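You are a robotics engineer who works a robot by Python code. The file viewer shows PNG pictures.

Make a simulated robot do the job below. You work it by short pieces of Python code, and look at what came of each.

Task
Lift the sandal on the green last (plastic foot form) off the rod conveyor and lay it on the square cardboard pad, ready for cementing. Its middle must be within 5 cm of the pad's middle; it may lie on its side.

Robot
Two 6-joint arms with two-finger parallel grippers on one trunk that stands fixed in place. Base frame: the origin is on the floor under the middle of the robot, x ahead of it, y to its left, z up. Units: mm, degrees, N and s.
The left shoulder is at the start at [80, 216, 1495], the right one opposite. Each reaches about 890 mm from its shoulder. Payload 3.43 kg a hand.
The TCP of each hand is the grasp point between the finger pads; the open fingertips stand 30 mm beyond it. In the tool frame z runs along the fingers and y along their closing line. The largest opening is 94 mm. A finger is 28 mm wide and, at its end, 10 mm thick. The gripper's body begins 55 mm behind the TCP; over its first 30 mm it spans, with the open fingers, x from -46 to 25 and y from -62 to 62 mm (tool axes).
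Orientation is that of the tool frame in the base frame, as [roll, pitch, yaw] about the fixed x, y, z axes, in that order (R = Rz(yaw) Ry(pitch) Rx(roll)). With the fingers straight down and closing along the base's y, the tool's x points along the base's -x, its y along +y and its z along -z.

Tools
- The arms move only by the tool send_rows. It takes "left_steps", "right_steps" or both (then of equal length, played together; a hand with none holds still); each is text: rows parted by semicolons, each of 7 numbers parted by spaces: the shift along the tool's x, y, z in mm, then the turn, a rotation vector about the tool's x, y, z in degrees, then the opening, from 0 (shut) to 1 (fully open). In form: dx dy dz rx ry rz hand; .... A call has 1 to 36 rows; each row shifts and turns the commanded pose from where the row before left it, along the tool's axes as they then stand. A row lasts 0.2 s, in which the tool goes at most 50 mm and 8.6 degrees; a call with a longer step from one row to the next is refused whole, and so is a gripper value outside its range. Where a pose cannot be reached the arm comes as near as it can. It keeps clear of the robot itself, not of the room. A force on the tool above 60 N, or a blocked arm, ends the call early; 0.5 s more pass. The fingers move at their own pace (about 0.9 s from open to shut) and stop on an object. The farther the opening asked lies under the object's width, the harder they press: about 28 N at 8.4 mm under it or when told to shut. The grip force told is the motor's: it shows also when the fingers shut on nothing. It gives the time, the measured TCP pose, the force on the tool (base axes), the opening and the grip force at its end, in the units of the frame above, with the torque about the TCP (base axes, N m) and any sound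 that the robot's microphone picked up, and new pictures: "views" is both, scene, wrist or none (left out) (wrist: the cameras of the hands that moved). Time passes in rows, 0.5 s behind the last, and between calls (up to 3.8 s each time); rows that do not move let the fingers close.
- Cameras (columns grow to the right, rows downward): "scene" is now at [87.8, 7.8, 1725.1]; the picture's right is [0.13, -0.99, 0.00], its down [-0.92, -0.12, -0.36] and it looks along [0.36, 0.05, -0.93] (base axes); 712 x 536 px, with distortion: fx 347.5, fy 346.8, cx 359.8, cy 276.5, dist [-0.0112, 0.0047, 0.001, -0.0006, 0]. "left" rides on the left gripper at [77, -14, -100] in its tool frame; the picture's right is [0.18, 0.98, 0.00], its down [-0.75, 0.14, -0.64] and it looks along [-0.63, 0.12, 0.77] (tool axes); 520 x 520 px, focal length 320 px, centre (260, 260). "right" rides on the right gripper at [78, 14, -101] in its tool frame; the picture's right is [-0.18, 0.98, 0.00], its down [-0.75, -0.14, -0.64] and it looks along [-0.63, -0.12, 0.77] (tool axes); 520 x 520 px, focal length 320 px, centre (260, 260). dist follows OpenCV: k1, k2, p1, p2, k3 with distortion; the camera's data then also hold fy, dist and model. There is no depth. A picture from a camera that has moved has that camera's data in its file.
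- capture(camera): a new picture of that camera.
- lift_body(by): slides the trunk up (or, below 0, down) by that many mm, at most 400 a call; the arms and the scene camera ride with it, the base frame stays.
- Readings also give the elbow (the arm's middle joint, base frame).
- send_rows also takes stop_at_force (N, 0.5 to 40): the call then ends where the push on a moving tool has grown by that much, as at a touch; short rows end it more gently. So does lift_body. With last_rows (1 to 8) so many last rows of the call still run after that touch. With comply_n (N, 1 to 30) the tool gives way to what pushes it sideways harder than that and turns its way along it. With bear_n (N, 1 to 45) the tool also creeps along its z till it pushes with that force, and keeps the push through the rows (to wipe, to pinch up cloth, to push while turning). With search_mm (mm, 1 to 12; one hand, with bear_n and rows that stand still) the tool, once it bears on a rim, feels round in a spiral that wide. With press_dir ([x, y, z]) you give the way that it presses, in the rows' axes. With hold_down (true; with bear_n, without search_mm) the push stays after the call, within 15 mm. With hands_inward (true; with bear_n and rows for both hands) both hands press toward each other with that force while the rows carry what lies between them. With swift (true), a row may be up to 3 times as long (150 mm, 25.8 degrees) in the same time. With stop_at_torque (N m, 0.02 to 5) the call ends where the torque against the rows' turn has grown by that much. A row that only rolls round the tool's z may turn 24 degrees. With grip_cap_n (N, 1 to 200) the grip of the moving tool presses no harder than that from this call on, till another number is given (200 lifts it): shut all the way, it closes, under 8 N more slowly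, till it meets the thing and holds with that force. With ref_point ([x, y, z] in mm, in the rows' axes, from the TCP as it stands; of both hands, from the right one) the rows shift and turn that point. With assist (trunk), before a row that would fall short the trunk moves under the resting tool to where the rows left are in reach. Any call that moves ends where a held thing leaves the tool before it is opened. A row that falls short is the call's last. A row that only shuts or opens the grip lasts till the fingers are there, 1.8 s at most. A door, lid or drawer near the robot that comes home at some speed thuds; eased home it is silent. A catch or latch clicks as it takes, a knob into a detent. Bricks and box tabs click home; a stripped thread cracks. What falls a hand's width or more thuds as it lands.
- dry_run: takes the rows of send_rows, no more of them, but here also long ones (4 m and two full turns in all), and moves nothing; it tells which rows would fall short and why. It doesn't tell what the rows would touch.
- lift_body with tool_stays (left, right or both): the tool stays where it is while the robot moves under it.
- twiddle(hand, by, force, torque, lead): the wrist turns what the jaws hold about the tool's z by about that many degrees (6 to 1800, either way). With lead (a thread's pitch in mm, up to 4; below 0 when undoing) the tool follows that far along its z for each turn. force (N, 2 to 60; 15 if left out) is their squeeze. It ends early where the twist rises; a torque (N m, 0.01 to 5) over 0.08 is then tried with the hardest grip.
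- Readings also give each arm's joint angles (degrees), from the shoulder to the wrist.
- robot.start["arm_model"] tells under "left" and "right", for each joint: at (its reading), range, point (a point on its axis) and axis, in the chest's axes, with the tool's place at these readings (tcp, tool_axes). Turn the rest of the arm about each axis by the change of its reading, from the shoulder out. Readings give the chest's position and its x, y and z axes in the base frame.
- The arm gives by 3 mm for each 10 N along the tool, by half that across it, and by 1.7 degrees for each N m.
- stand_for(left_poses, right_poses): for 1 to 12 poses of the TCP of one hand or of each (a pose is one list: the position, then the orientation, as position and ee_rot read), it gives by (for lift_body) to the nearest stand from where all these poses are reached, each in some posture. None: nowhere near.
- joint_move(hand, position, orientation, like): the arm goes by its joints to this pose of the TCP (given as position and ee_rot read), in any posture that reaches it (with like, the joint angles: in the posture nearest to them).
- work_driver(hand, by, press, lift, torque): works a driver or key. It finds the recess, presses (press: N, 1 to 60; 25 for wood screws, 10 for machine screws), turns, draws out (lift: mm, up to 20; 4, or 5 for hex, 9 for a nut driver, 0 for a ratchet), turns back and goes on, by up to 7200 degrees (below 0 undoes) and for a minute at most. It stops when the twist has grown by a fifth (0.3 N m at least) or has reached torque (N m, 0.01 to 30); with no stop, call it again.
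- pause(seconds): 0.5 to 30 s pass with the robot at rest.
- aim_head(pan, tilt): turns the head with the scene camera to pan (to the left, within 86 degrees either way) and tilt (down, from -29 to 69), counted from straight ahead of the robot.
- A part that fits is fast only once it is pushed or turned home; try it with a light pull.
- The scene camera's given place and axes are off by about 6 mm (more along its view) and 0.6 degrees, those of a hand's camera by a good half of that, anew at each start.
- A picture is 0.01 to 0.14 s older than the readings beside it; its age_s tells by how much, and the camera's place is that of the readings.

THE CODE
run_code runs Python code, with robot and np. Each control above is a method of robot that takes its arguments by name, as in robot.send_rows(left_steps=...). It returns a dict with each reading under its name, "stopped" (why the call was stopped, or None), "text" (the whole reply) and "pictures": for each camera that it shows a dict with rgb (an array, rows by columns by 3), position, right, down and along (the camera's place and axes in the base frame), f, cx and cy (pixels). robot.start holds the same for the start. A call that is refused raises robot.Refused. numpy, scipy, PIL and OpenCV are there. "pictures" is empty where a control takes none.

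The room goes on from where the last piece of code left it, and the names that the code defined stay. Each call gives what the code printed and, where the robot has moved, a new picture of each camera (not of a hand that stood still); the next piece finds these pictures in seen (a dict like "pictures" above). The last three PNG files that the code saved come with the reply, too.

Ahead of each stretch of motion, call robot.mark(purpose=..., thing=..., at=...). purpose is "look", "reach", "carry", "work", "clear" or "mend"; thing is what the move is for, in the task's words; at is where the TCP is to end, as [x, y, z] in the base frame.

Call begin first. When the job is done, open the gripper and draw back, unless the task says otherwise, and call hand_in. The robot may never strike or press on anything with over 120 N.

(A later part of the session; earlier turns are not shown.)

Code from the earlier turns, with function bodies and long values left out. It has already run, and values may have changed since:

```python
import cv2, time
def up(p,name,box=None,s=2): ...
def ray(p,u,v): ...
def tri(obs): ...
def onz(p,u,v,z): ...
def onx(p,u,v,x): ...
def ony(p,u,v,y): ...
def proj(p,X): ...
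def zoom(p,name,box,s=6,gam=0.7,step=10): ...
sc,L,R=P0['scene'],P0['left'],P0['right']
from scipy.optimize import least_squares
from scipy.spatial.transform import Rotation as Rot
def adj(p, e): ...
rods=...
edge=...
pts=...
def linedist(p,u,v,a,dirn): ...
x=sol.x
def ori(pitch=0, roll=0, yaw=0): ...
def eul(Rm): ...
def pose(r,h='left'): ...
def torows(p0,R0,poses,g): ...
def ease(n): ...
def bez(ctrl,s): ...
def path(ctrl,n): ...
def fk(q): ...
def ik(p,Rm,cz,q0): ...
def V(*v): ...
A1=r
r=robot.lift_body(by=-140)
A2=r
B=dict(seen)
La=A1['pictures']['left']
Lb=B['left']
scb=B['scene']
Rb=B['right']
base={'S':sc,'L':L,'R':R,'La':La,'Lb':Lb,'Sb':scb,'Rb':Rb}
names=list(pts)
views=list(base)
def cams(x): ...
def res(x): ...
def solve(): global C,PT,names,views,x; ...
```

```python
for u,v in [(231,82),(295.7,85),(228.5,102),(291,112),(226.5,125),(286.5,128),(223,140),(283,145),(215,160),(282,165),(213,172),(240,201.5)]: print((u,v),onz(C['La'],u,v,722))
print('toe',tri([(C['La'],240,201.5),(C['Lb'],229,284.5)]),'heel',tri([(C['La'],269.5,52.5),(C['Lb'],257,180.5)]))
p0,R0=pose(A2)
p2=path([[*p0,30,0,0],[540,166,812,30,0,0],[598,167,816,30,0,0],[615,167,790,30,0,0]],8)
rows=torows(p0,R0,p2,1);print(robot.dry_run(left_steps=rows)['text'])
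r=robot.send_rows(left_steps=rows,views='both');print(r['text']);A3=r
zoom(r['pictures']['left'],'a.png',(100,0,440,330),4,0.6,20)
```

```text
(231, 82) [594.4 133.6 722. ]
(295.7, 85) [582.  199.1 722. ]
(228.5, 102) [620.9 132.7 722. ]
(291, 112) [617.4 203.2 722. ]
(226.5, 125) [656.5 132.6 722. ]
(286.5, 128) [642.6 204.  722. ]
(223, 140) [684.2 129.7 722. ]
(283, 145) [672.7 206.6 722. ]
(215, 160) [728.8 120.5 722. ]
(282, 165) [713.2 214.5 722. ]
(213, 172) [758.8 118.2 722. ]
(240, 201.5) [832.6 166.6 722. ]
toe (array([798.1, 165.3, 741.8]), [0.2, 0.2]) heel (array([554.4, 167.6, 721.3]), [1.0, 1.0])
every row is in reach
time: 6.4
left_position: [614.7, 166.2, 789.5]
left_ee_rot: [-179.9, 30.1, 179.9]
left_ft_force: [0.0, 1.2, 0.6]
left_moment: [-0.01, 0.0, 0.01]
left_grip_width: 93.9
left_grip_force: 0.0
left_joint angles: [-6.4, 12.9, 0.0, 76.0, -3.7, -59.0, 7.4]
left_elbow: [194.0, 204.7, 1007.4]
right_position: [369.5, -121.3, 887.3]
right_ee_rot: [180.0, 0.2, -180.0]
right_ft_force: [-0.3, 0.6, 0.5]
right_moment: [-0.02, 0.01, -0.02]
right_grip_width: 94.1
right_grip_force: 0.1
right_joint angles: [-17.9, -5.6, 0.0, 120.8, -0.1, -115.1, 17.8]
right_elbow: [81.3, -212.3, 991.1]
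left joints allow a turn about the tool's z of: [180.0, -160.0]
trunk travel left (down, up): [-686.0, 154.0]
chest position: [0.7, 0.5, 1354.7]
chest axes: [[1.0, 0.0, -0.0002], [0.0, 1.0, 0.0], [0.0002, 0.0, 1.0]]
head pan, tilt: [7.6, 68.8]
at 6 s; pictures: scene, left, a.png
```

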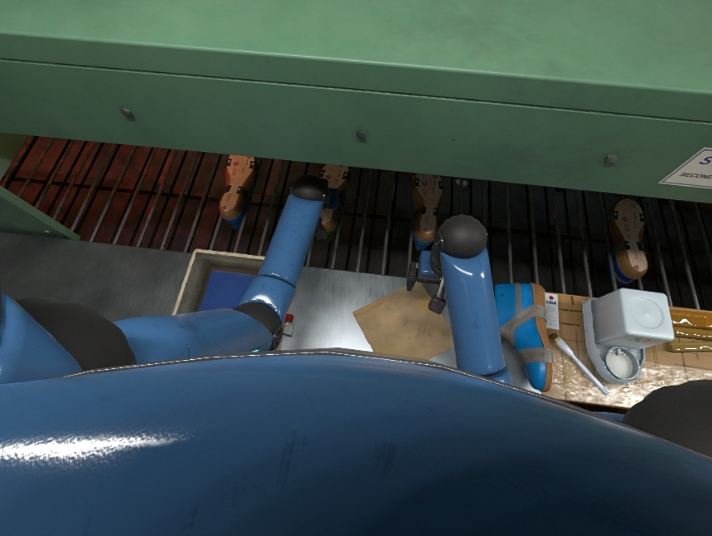

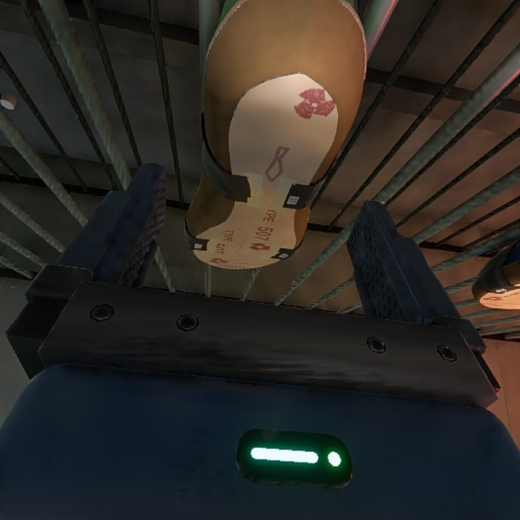

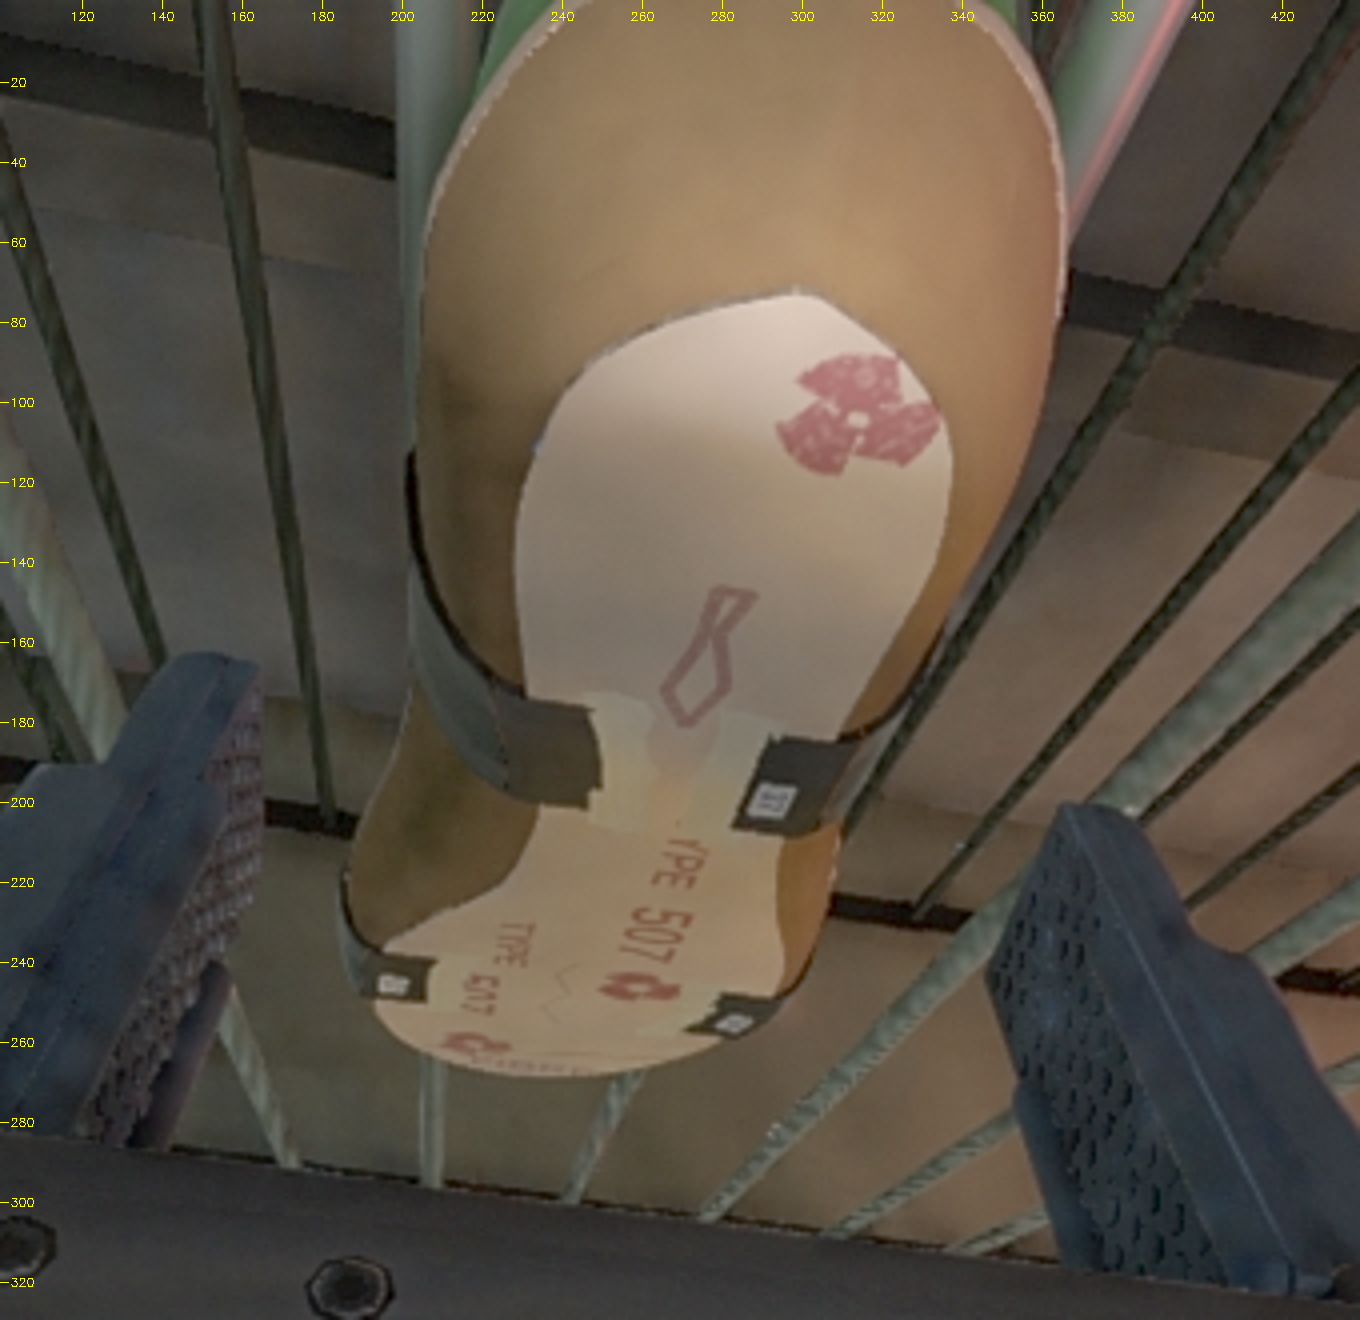

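```python
Lc=A3['pictures']['left'];base['Lc']=Lc
rods['Lc']=[(0,209,2),(0,207.3,290),(1,383.5,2),(1,242.7,297),(-1,171.5,289),(-1,103,120),(2,278.5,302),(2,379,197)]
for n,uv in dict(flower=(313.7,104.3),label=(292.3,199.7),dtip=(271,181.5),dtop=(283,147),sR=(247.5,176.7),sL=(292,183.5),sL2=(282.3,206),labFL=(283,255.3),labFR=(197.7,246)).items(): pts[n]['Lc']=uv
solve()
pc,Rc=pose(A3)
for cam in (Lc,C['Lc']):
    for (u,v),yy in [((164,165.5),-47),((165,215),-47),((365,201),47),((346,243),47)]:
        o,d=ray(cam,u,v);o=Rc.inv().apply(o-pc);d=Rc.inv().apply(d);print((u,v),o+d*(yy-o[1])/d[1])
for u,v in [(204,100),(202,150),(200,180),(194,197),(186,218),(357,110),(336,160),(322,181),(309,208),(308,222)]: print((u,v),onz(C['Lc'],u,v,720),onz(C['Lc'],u,v,728))
```

```text
[[ 2.02  2.8   4.58  0.75  0.14  0.69]
 [ 0.93  4.29 -8.11 -0.26 -0.28 -0.01]
 [-0.39 -3.62  2.67  0.15 -0.04 -0.09]] [131.46  70.33 695.89 423.34 777.38] 0.019969724365495024 0.5405104271917576
sd [1.91 0.33 3.54 2.86 3.27]
flower [576.56 176.72 749.35]
label [645.31 186.33 747.4 ]
dtip [630.68 171.12 747.69]
dtop [601.95 171.08 749.15]
sR [628.97 158.42 748.5 ]
sL [629.1  181.75 748.01]
sL2 [654.31 182.55 747.21]
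pad [421.64 -96.4  780.33]
yel [ 353.04 -116.83  780.33]
box [396.92 238.91 864.37]
bfl [ 576.49 -109.73  753.66]
floorcard [ 673.96 -104.12  388.13]
labFL [740.29 202.08 743.85]
labFR [739.82 130.44 746.8 ]
coneR [566.74 156.2  646.56]
coneL [565.65 172.63 647.45]
heelstrap [559.48 166.31 691.29]
pad2 [314.97  53.31 780.37]
(164, 165.5) [ 10.53 -47.    38.85]
(165, 215) [-17.24 -47.    40.67]
(365, 201) [12.87 47.   33.36]
(346, 243) [-12.26  47.    33.39]
(164, 165.5) [ 10.81 -47.    33.73]
(165, 215) [-17.55 -47.    35.11]
(365, 201) [16.07 47.   21.99]
(346, 243) [-8.76 47.   22.1 ]
(204, 100) [613.9 132.4 720. ] [605.9 133.7 728. ]
(202, 150) [651.8 130.9 720. ] [641.3 132.3 728. ]
(200, 180) [684.2 129.1 720. ] [671.6 130.6 728. ]
(194, 197) [708.7 124.1 720. ] [694.6 125.9 728. ]
(186, 218) [747.  115.8 720. ] [730.4 118.2 728. ]
(357, 110) [601.8 205.  720. ] [594.5 201.6 728. ]
(336, 160) [639.  209.2 720. ] [629.4 205.5 728. ]
(322, 181) [661.3 208.5 720. ] [650.2 204.8 728. ]
(309, 208) [697.3 210.8 720. ] [683.8 207.  728. ]
(308, 222) [719.3 216.8 720. ] [704.5 212.6 728. ]
at 6 s; pictures: none, as the robot has not moved
```

```python
res0=res
def res(x):
    r=list(res0(x));cam=adj(Lc,x[6:12]);Q=[]
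    for (u,v),yy in [((164,165.5),-47),((165,215),-47),((365,201),47),((346,243),47)]:
        o,d=ray(cam,u,v);o=Rc.inv().apply(o-pc);d=Rc.inv().apply(d);Q.append(o+d*(yy-o[1])/d[1])
    r+=[(Q[0][2]-Q[2][2])/1.,(Q[0][0]-Q[2][0])/1.,(Q[1][2]-Q[3][2])/2.,(np.mean([q[2] for q in Q])-30)/1.5,np.mean([q[0] for q in Q])/1.5]
    return np.array(r)
solve()
for u,v in [(204,100),(202,150),(200,180),(194,197),(357,110),(336,160),(322,181),(309,208)]: print((u,v),onz(C['Lc'],u,v,722),onz(C['Lc'],u,v,730))
print(x[24+6*views.index('Lc'):][:6])
zoom(Lc,'a.png',(100,140,440,340),4,0.5,10)
```

```text
[[ 2.31  2.76  6.16  0.76  0.17  0.71]
 [ 0.25  2.48 -5.83 -0.29 -0.31 -0.01]
 [-0.73 -4.19  4.73  0.12 -0.08 -0.09]] [130.75  70.4  693.54 424.26 775.65] -0.002149397705080728 0.5383453440287491
sd [0.9  0.29 2.14 2.14 2.63]
flower [577.95 176.02 747.17]
label [646.71 185.61 745.19]
dtip [632.06 170.41 745.49]
dtop [603.32 170.38 746.96]
sR [630.36 157.72 746.29]
sL [630.48 181.03 745.82]
sL2 [655.72 181.83 745.  ]
pad [422.55 -97.18 778.54]
yel [ 353.95 -117.57  778.6 ]
box [397.69 238.3  862.93]
bfl [ 577.53 -110.62  751.78]
floorcard [ 675.96 -105.3   385.14]
labFL [741.74 201.33 741.64]
labFR [741.26 129.72 744.59]
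coneR [568.21 155.52 644.43]
coneL [567.13 171.93 645.32]
heelstrap [560.96 165.63 689.1 ]
pad2 [315.87  52.73 778.65]
(204, 100) [611.1 132.4 722. ] [603.1 133.7 730. ]
(202, 150) [647.7 131.  722. ] [637.2 132.4 730. ]
(200, 180) [679.  129.2 722. ] [666.4 130.7 730. ]
(194, 197) [702.7 124.4 722. ] [688.5 126.2 730. ]
(357, 110) [599.4 202.5 722. ] [592.2 199.1 730. ]
(336, 160) [635.4 206.6 722. ] [625.7 202.9 730. ]
(322, 181) [656.9 205.8 722. ] [645.8 202.2 730. ]
(309, 208) [691.6 208.1 722. ] [678.2 204.3 730. ]
[ 1.19 -0.33 -0.6   0.09  0.04  0.04]
at 6 s; pictures: a.png
```

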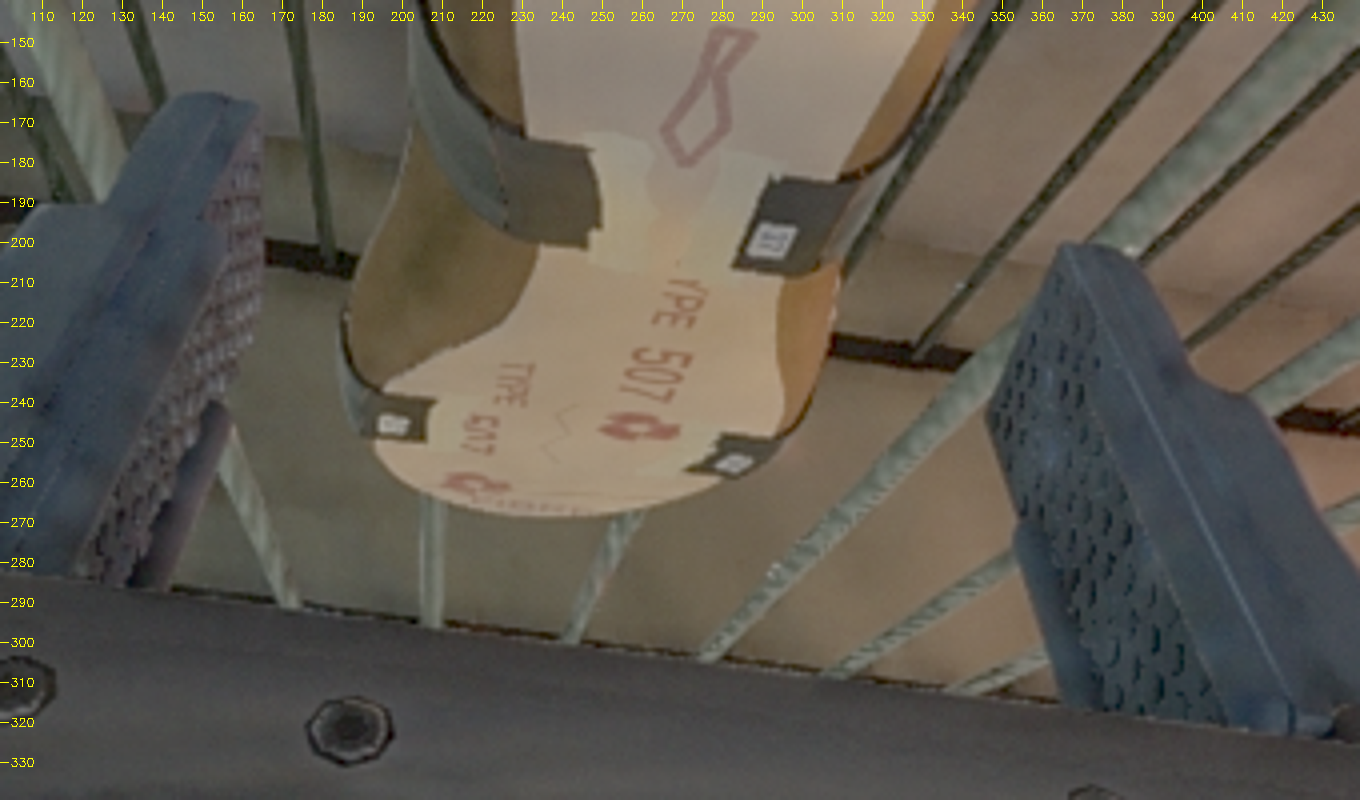

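```python
p0,R0=pose(A3)
G=np.array([647,166.6,735.5])
robot.mark(purpose="reach",thing="sandal on the green last",at=list(G))
ps=[(p0+(G-p0)*s,R0) for s in np.arange(1,13)/12]
r=robot.send_rows(left_steps=torows(p0,R0,ps,1),stop_at_force=6,views='wrist');print(r['text']);A4=r
zoom(r['pictures']['left'],'a.png',(60,0,480,330),3,0.6,20)
```

```text
time: 9.3
left_position: [648.9, 169.8, 738.1]
left_ee_rot: [-179.9, 30.2, 179.9]
left_ft_force: [0.0, 0.4, 0.6]
left_moment: [-0.03, -0.02, 0.02]
left_grip_width: 93.9
left_grip_force: 0.0
left_joint angles: [-5.6, 21.7, 0.0, 53.5, -3.9, -45.3, 7.6]
left_elbow: [250.8, 200.0, 1031.6]
right_position: [369.6, -121.3, 887.3]
right_ee_rot: [180.0, 0.2, -180.0]
right_ft_force: [0.0, -0.1, 0.1]
right_moment: [0.01, 0.0, -0.04]
right_grip_width: 94.1
right_grip_force: 0.1
right_joint angles: [-17.9, -5.6, 0.0, 120.8, -0.1, -115.1, 17.8]
right_elbow: [81.3, -212.3, 991.1]
left joints allow a turn about the tool's z of: [180.0, -160.0]
trunk travel left (down, up): [-686.0, 154.0]
chest position: [0.8, 0.5, 1354.7]
chest axes: [[1.0, 0.0, -0.0003], [0.0, 1.0, 0.0], [0.0003, 0.0, 1.0]]
head pan, tilt: [7.6, 68.8]
at 9 s; pictures: scene, left, a.png
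```

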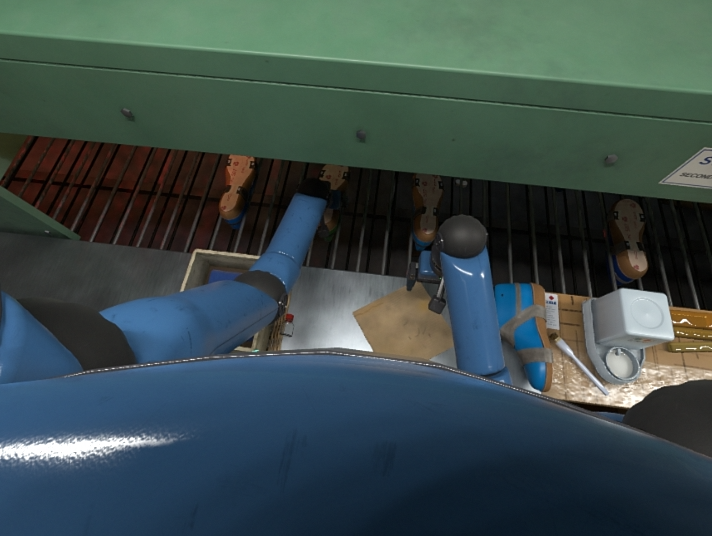

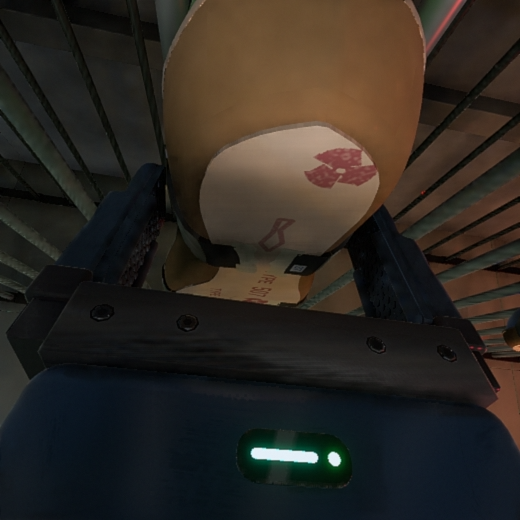

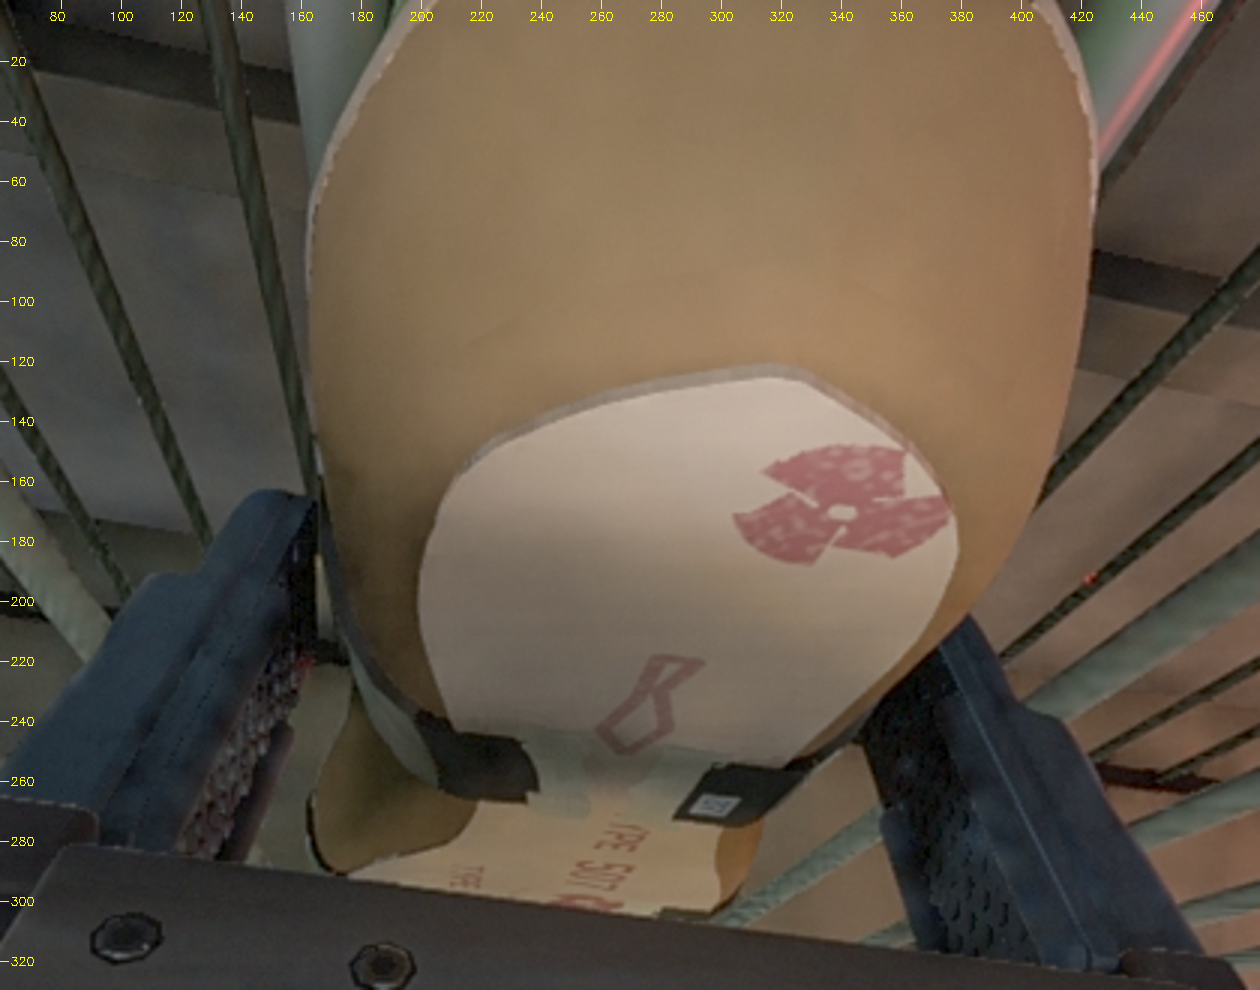

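```python
Ld=adj(A4['pictures']['left'],x[6:12])
ob=dict(flower=(340.3,170.5),label=(298,268),dtip=(268,251.5),dtop=(286,218.5),sR=(234.5,245.5),sL=(299,253.5),sL2=(283.5,272))
def f(t):
    c=dict(Ld);c['position']=Ld['position']+t
    return np.concatenate([proj(c,PT[n])-ob[n] for n in ob])
s=least_squares(f,np.zeros(3));print(s.x,s.fun)
```

```text
[-1.54 -2.22 -0.81] [ 0.1  -0.16  0.18 -0.43  0.44 -1.04  0.13  0.68 -0.38  0.18 -1.31  0.48
  0.92  0.17]
at 9 s; pictures: none, as the robot has not moved
```

```python
r=robot.send_rows(left_steps="0 0 0 0 0 0 0",views='wrist');print(r['text']);A5=r
```

```text
time: 10.9
left_position: [647.0, 167.0, 737.4]
left_ee_rot: [-179.7, 29.9, 179.9]
left_ft_force: [1.8, -5.0, 0.6]
left_mean force: [0.38, -3.45, -0.26]
left_moment: [-0.25, -0.02, -0.17]
left_grip_width: 73.9
left_grip_force: 28.2
left_joint angles: [-5.7, 21.9, 0.0, 53.2, -3.5, -45.3, 7.4]
left_elbow: [247.4, 199.7, 1030.9]
right_position: [369.7, -121.7, 887.1]
right_ee_rot: [180.0, 0.2, -180.0]
right_ft_force: [0.6, -0.1, -0.3]
right_mean force: [0.13, 0.05, -0.13]
right_moment: [0.03, 0.02, 0.0]
right_grip_width: 94.1
right_grip_force: 0.2
right_joint angles: [-17.9, -5.6, 0.0, 120.8, 0.0, -115.1, 17.8]
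right_elbow: [81.3, -212.3, 991.1]
left joints allow a turn about the tool's z of: [180.0, -160.0]
trunk travel left (down, up): [-686.0, 154.0]
chest position: [0.4, -0.3, 1354.2]
chest axes: [[1.0, -0.0002, -0.0005], [0.0002, 1.0, 0.0005], [0.0005, -0.0005, 1.0]]
head pan, tilt: [7.6, 68.8]
at 11 s; pictures: scene, left
```

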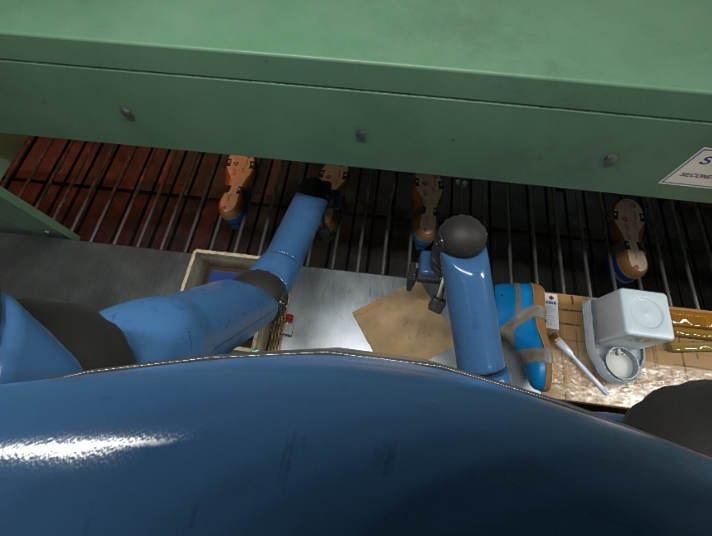

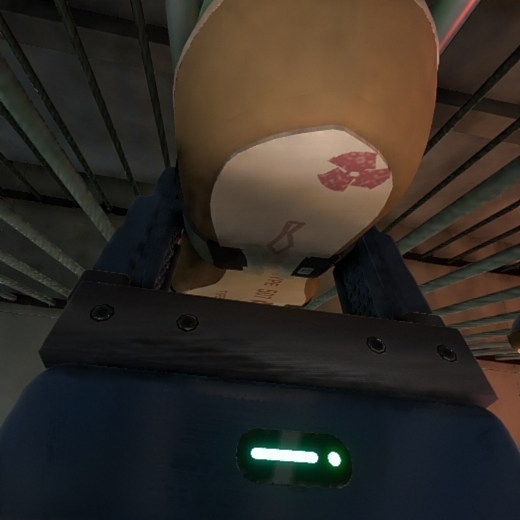

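```python
robot.mark(purpose="carry",thing="sandal on the green last",at=[272,-52,845])
r=robot.lift_body(by=90);print(r['text']);A6=r
```

```text
time: 12.5
left_position: [647.0, 169.3, 826.2]
left_ee_rot: [-179.9, 29.9, -179.6]
left_ft_force: [0.4, -0.7, -6.0]
left_moment: [0.01, 0.13, 0.02]
left_grip_width: 72.9
left_grip_force: 24.2
left_joint angles: [-5.7, 21.9, 0.0, 52.9, -4.1, -45.1, 8.0]
left_elbow: [250.0, 198.6, 1124.6]
right_position: [371.2, -122.2, 976.1]
right_ee_rot: [180.0, 0.2, -180.0]
right_ft_force: [1.0, -0.6, -0.6]
right_moment: [-0.01, 0.0, 0.01]
right_grip_width: 94.1
right_grip_force: 0.1
right_joint angles: [-17.9, -5.7, 0.0, 120.7, -0.1, -114.8, 17.8]
right_elbow: [81.4, -215.7, 1080.7]
trunk travel left (down, up): [-776.0, 64.0]
chest position: [0.4, 0.2, 1445.0]
chest axes: [[1.0, 0.0, -0.0007], [0.0, 1.0, -0.0002], [0.0007, 0.0002, 1.0]]
head pan, tilt: [7.6, 68.7]
at 13 s; pictures: scene, right, left
```

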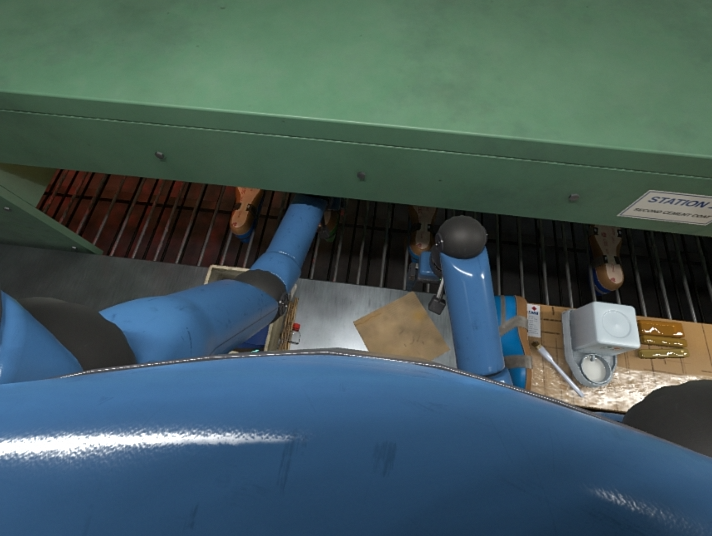

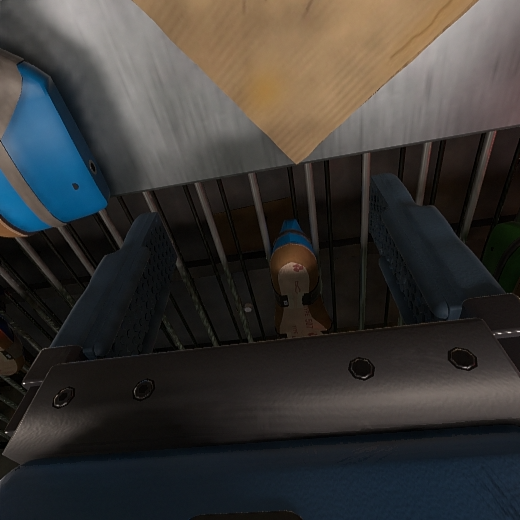

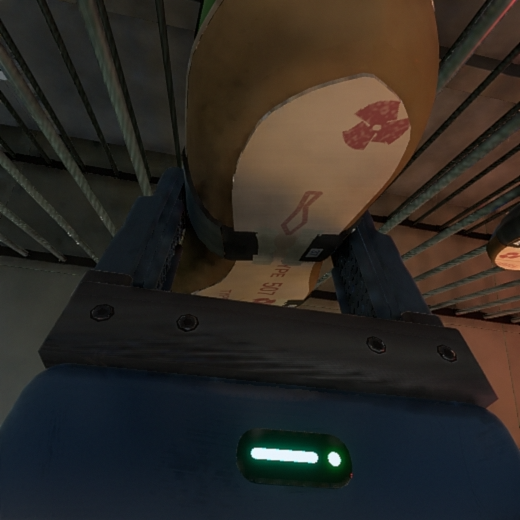

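```python
B6=dict(seen)
zoom(B6['left'],'a.png',(140,0,480,330),4,0.5,20)
zoom(A5['pictures']['left'],'b.png',(140,0,480,330),4,0.5,20)
zoom(B6['right'],'c.png',(420,170,520,330),6,0.45,10)
print(B6['left']['age_s'],B6['left']['position'])
```

```text
0.016 [530.2 153.5 873.5]
at 13 s; pictures: a.png, b.png, c.png
```

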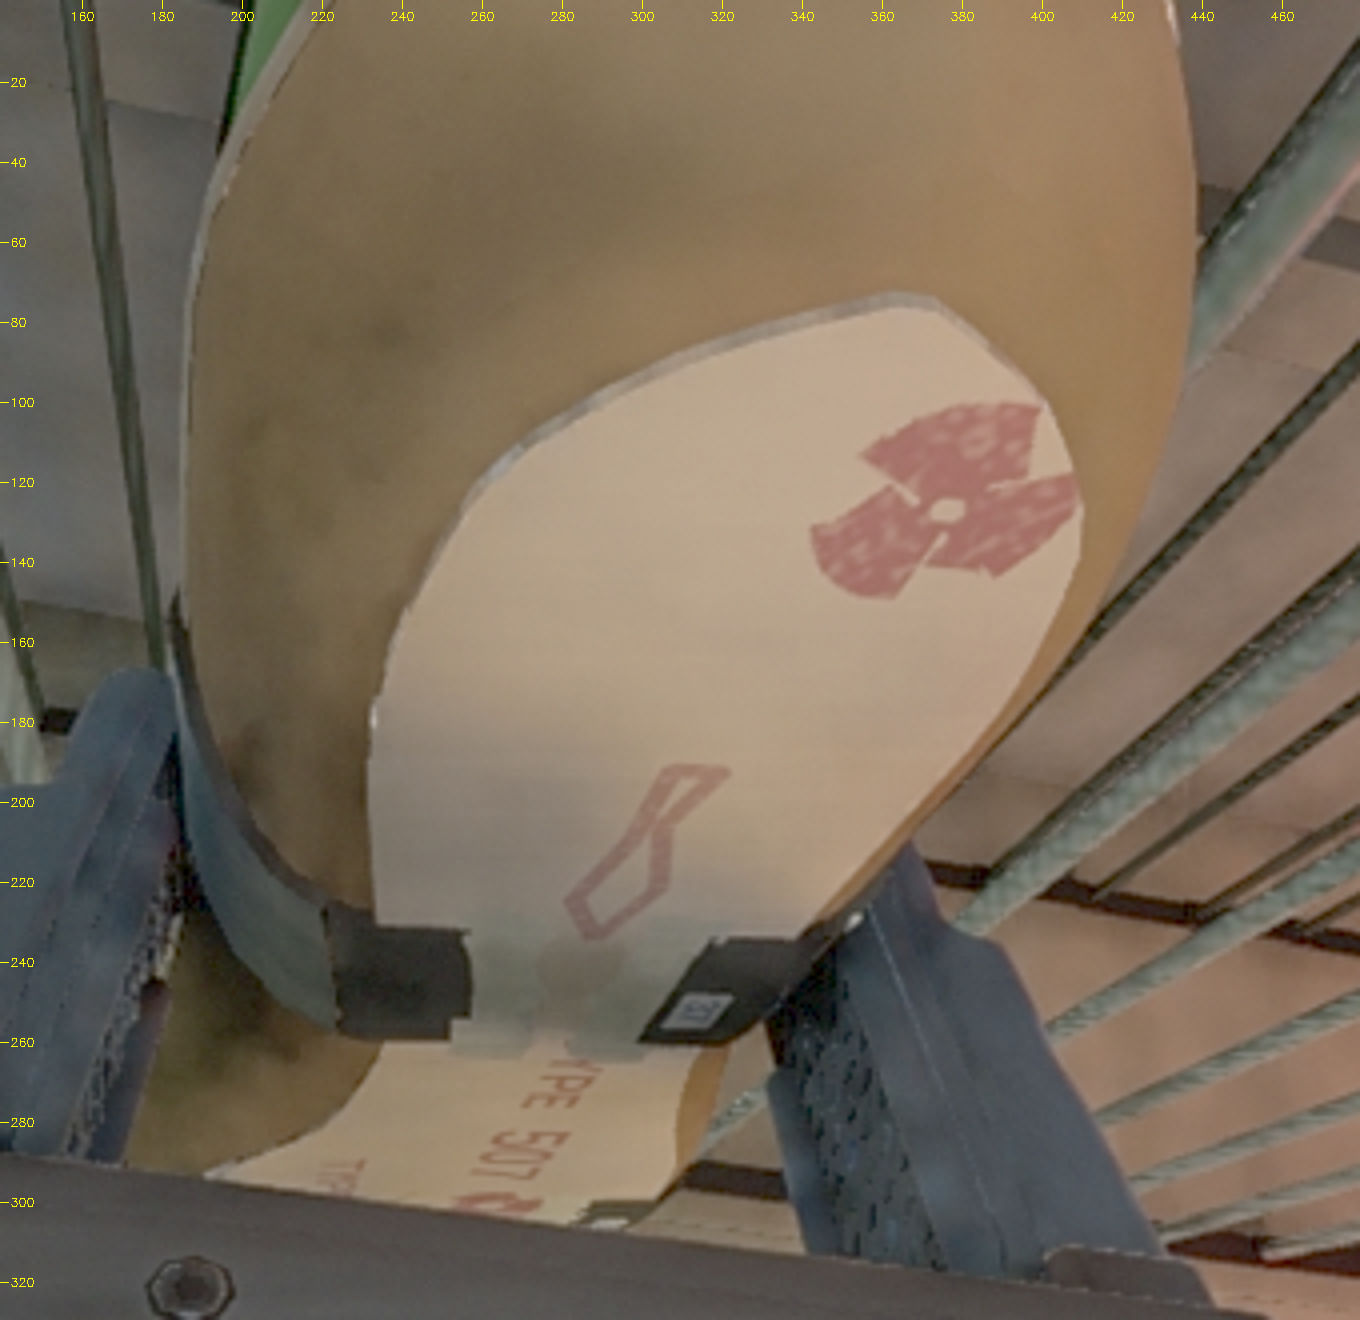

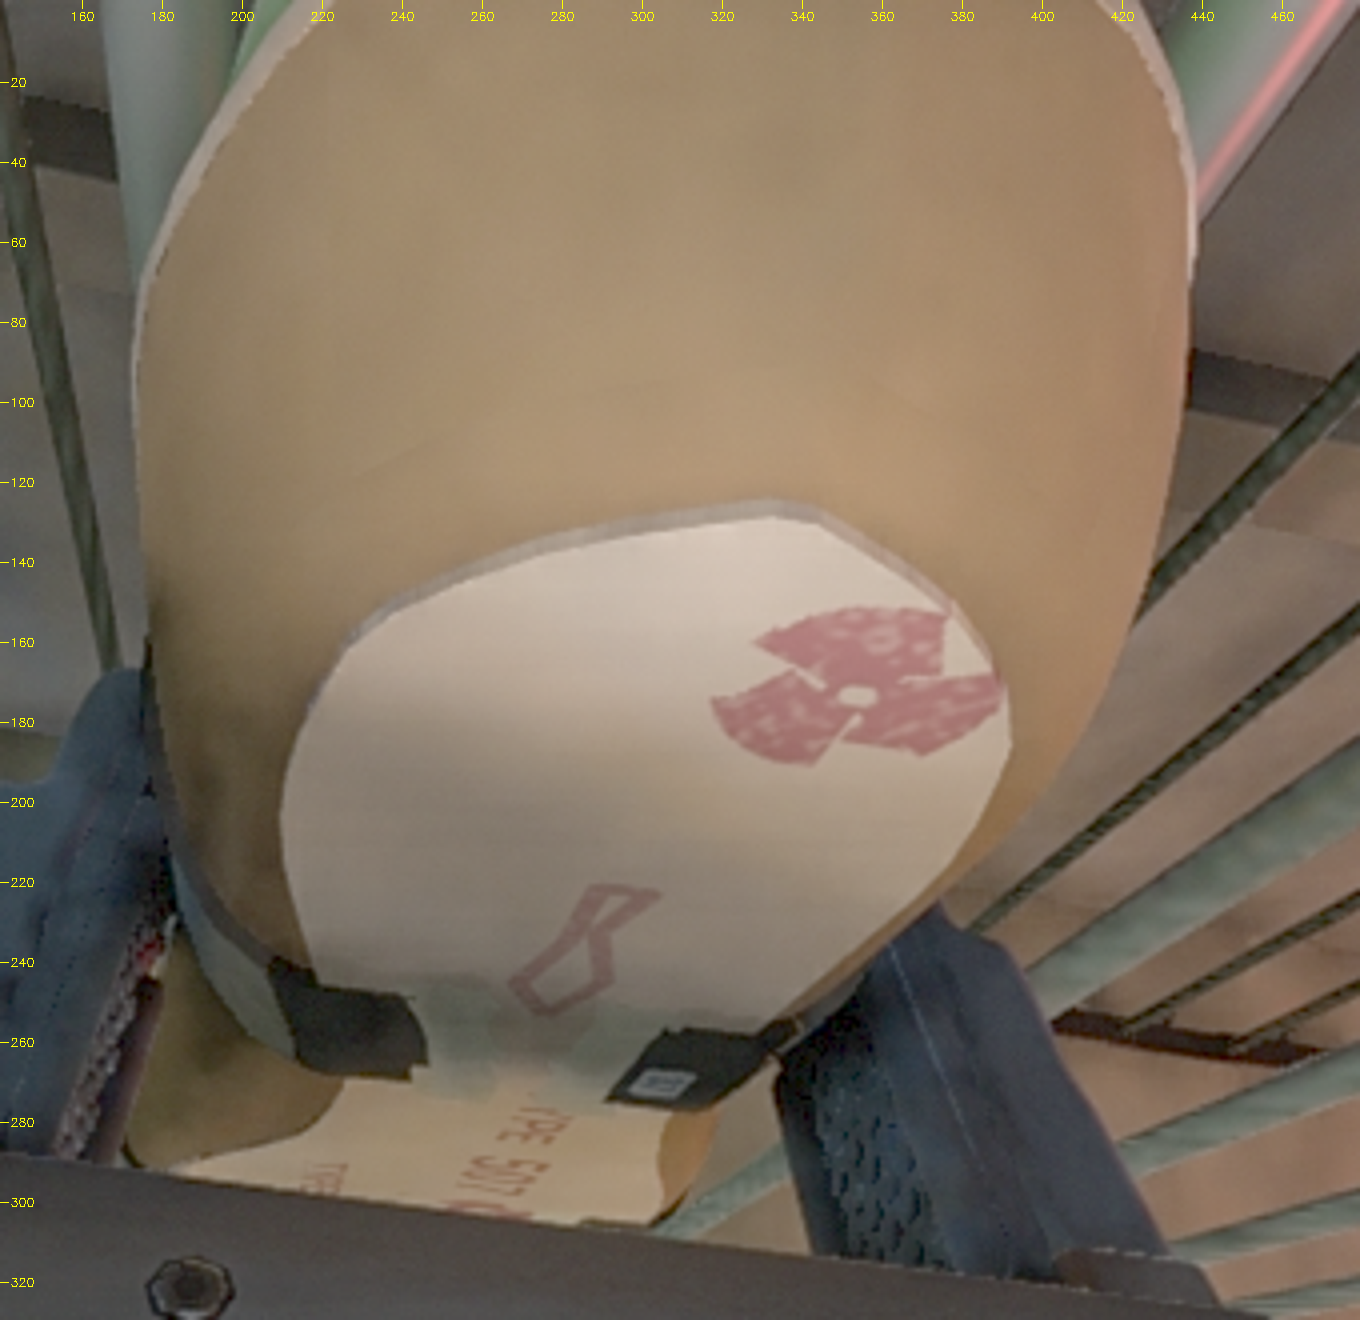

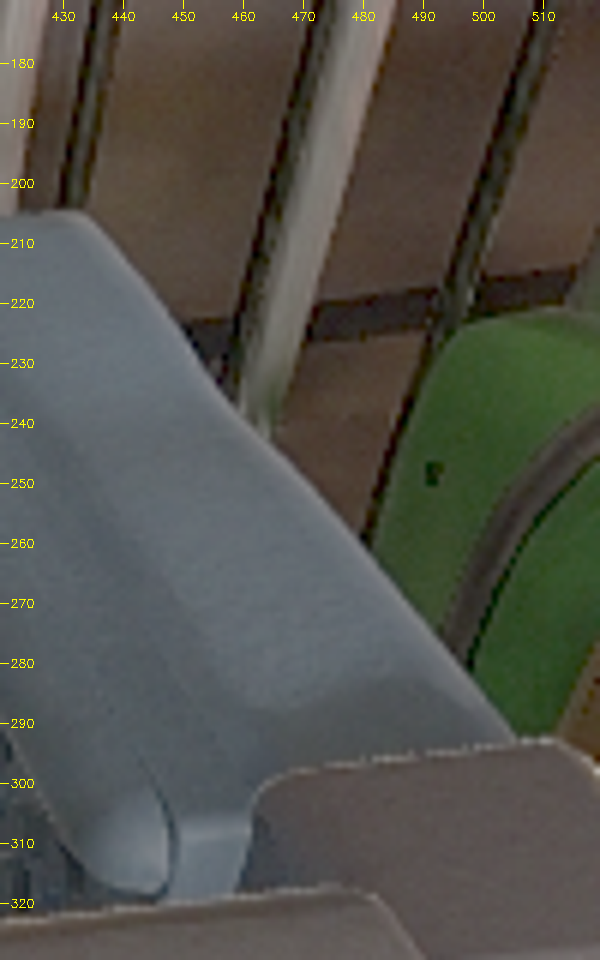

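```python
Gc=np.array([657,166.5,718.])
def fitpose(cam,ob,x0=np.zeros(6)):
    def f(t):
        Rr=Rot.from_rotvec(t[3:],degrees=True)
        return np.concatenate([(proj(cam,Rr.apply(PT[n]-Gc)+Gc+t[:3])-ob[n])*(.5 if n=='labFL' else 1) for n in ob])
    s=least_squares(f,x0);return s.x,np.abs(s.fun).max()
ob5=dict(flower=(354,173.5),label=(305.7,270.3),dtip=(276.5,254),dtop=(296,221),sR=(243,248),sL=(307,256.3),sL2=(290.7,274.5))
ob6=dict(flower=(376,127),label=(314,252),dtip=(288.5,234.7),dtop=(314.5,190.7),sR=(257,231.7),sL=(318,233.7),sL2=(298.5,260),labFL=(290,306))
t5,e=fitpose(adj(A5['pictures']['left'],x[6:12]),ob5);print(t5,e)
t6,e=fitpose(adj(B6['left'],x[6:12]),ob6,np.array([0,0,90,0,0,0.]));print(t6,e)
R6=Rot.from_rotvec(t6[3:],degrees=True)
for n in('coneR','coneL'):
    X=R6.apply(PT[n]-Gc)+Gc+t6[:3];print(n,X,proj(adj(B6['right'],x[12:18]),X))
c=robot.capture(camera='left');print(c.keys(),c.get('time'))
a=c['pictures']['left']['rgb'];b=B6['left']['rgb']
g=lambda im:cv2.cvtColor(im,cv2.COLOR_RGB2GRAY)[90:160,335:415].astype(np.float32)
print(cv2.phaseCorrelate(g(b),g(a)))
```

```text
[ 0.99  0.42 -1.07  0.09 -0.2  -0.02] 1.0560953019341923
[ 3.43  2.55 83.34 -7.18 -5.28 -1.34] 0.9695701610533547
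coneR [578.37 150.46 721.74] [495.23 225.24]
coneL [577.69 166.87 720.48] [508.34 222.35]
dict_keys(['stopped', 'text', 'taken', 'pictures']) None
((0.015524573685368637, 0.028970590145995345), 0.9870832860469818)
at 13 s; pictures: none, as the robot has not moved
```

```python
r=robot.pause(seconds=0.6);print(r['text']);A7=r
c=robot.capture(camera='left');a=c['pictures']['left']['rgb']
print(cv2.phaseCorrelate(g(b),g(a)))
```

```text
time: 13.1
left_position: [647.2, 169.3, 826.4]
left_ee_rot: [-179.9, 29.9, -179.6]
left_ft_force: [0.3, 0.8, -6.0]
left_mean force: [0.07, 0.16, -5.98]
left_moment: [0.0, 0.13, 0.02]
left_grip_width: 72.9
left_grip_force: 24.3
left_joint angles: [-5.7, 21.9, 0.0, 53.0, -4.1, -45.2, 8.0]
left_elbow: [250.0, 198.6, 1124.6]
right_position: [371.5, -122.1, 976.6]
right_ee_rot: [180.0, 0.2, -180.0]
right_ft_force: [0.2, -0.4, -0.5]
right_mean force: [-0.1, -0.4, -0.03]
right_moment: [0.0, -0.04, 0.03]
right_grip_width: 94.1
right_grip_force: 0.1
right_joint angles: [-17.9, -5.7, 0.0, 120.7, -0.1, -114.9, 17.8]
right_elbow: [81.4, -215.7, 1080.7]
trunk travel left (down, up): [-776.0, 64.0]
chest position: [0.5, 0.2, 1444.9]
chest axes: [[1.0, 0.0, -0.0007], [0.0, 1.0, -0.0002], [0.0007, 0.0002, 1.0]]
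head pan, tilt: [7.6, 68.8]
((0.08949485294972703, -0.18110444109034773), 0.976876164889998)
at 13 s; pictures: scene
```

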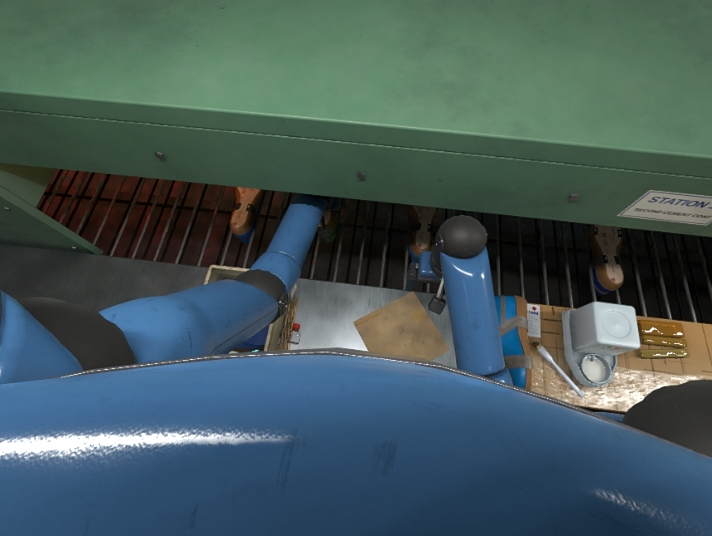

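```python
Rr6=adj(B6['right'],x[12:18])
print('cone edge',ony(Rr6,493,228,150),ony(Rr6,486,244,149),ony(Rr6,481.5,261,148))
zp=778.6
cs=[PT['pad'],PT['pad2'],onz(C['S'],445,352.3,zp)];padc=(cs[1]+cs[2])/2;print(cs,'pad middle',padc,[np.linalg.norm(cs[0]-c) for c in cs[1:]])
p6,Rt6=pose(A7)
# rough sandal model, in the frame in which it hung
M=[]
for xx,wl,wr,hh in [(556,6,6,50),(568,22,22,101),(585,32,32,101),(620,35,35,101),(655,37,37,103),(690,40,40,75),(725,46,47,52),(760,42,45,40),(790,22,26,30),(801,4,4,22)]:
    zz=746-min(26,hh/2)
    M+=[(xx,166+wl,zz),(xx,166-wr,zz),(xx,166+wl*.65,746),(xx,166-wr*.55,746),(xx,173,746-hh),(xx,156,746-hh)]
M=np.array(M,float);mid=np.array([678,166,696.]);com=np.array([666,166,706.])
def intool(X): return Rt6.inv().apply(R6.apply(X-Gc)+Gc+t6[:3]-p6)
Mt,midt,comt=intool(M),intool(mid),intool(com)
Rst=Rt6.inv()*R6
def fing(w): return np.array([(sx*14,sy*(w/2+t),z) for sx in(-1,1) for sy in(-1,1) for t,z in[(10,30),(17,8),(15,-55)]]+[(xx,sy*62,z) for xx in(-46,25) for sy in(-1,1) for z in(-55,-85)],float)
def toolR(roll,yaw,pit=0): return Rot.from_euler('z',yaw,degrees=True)*Rot.from_euler('y',-pit,degrees=True)*Rot.from_euler('x',-roll,degrees=True)*Rst.inv()
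for roll in (45,50,55,60,65):
    Rt=toolR(roll,-12);W=Rt.apply(Mt);z0=W[:,2].min()
    print(roll,'tcp h %.1f'%-z0,'low',M[W[:,2].argmin()],'ball %.1f'%(W[36,2]-z0),'finger shut %.1f open %.1f'%(Rt.apply(fing(73))[:,2].min()-z0,Rt.apply(fing(94))[:,2].min()-z0),'mid',Rt.apply(midt),'com',Rt.apply(comt),'top %.0f'%(W[:,2].max()-z0),'toolz',Rt.apply([0,0,1]))
```

```text
cone edge [583.9 150.  720.1] [611.7 149.  718.6] [639.5 148.  722.3]
[array([422.55, -97.18, 778.54]), array([315.87,  52.73, 778.65]), array([ 274. , -200.7,  778.6])] pad middle [294.94 -73.98 778.62] [np.float64(183.99012770747706), np.float64(181.05945625713855)]
45 tcp h 78.3 low [655. 173. 643.] ball 26.9 finger shut 23.6 open 17.2 mid [ 24.49 -37.92 -35.87] com [ 14.22 -28.5  -28.8 ] top 96 toolz [ 0.29 -0.62 -0.72]
50 tcp h 72.4 low [655. 173. 643.] ball 19.6 finger shut 16.5 open 9.4 mid [ 23.87 -40.85 -32.95] com [ 13.72 -30.87 -26.52] top 93 toolz [ 0.28 -0.68 -0.67]
55 tcp h 65.9 low [655. 173. 643.] ball 12.2 finger shut 9.2 open 1.5 mid [ 23.3  -43.53 -29.77] com [ 13.26 -33.03 -24.03] top 90 toolz [ 0.27 -0.74 -0.62]
60 tcp h 58.9 low [655. 173. 643.] ball 4.7 finger shut 1.9 open -6.5 mid [ 22.79 -45.93 -26.37] com [ 12.85 -34.96 -21.37] top 87 toolz [ 0.26 -0.79 -0.56]
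65 tcp h 54.3 low [725. 212. 720.] ball 0.0 finger shut -2.7 open -11.5 mid [ 22.34 -48.03 -22.76] com [ 12.49 -36.67 -18.54] top 85 toolz [ 0.25 -0.83 -0.49]
at 13 s; pictures: none, as the robot has not moved
```

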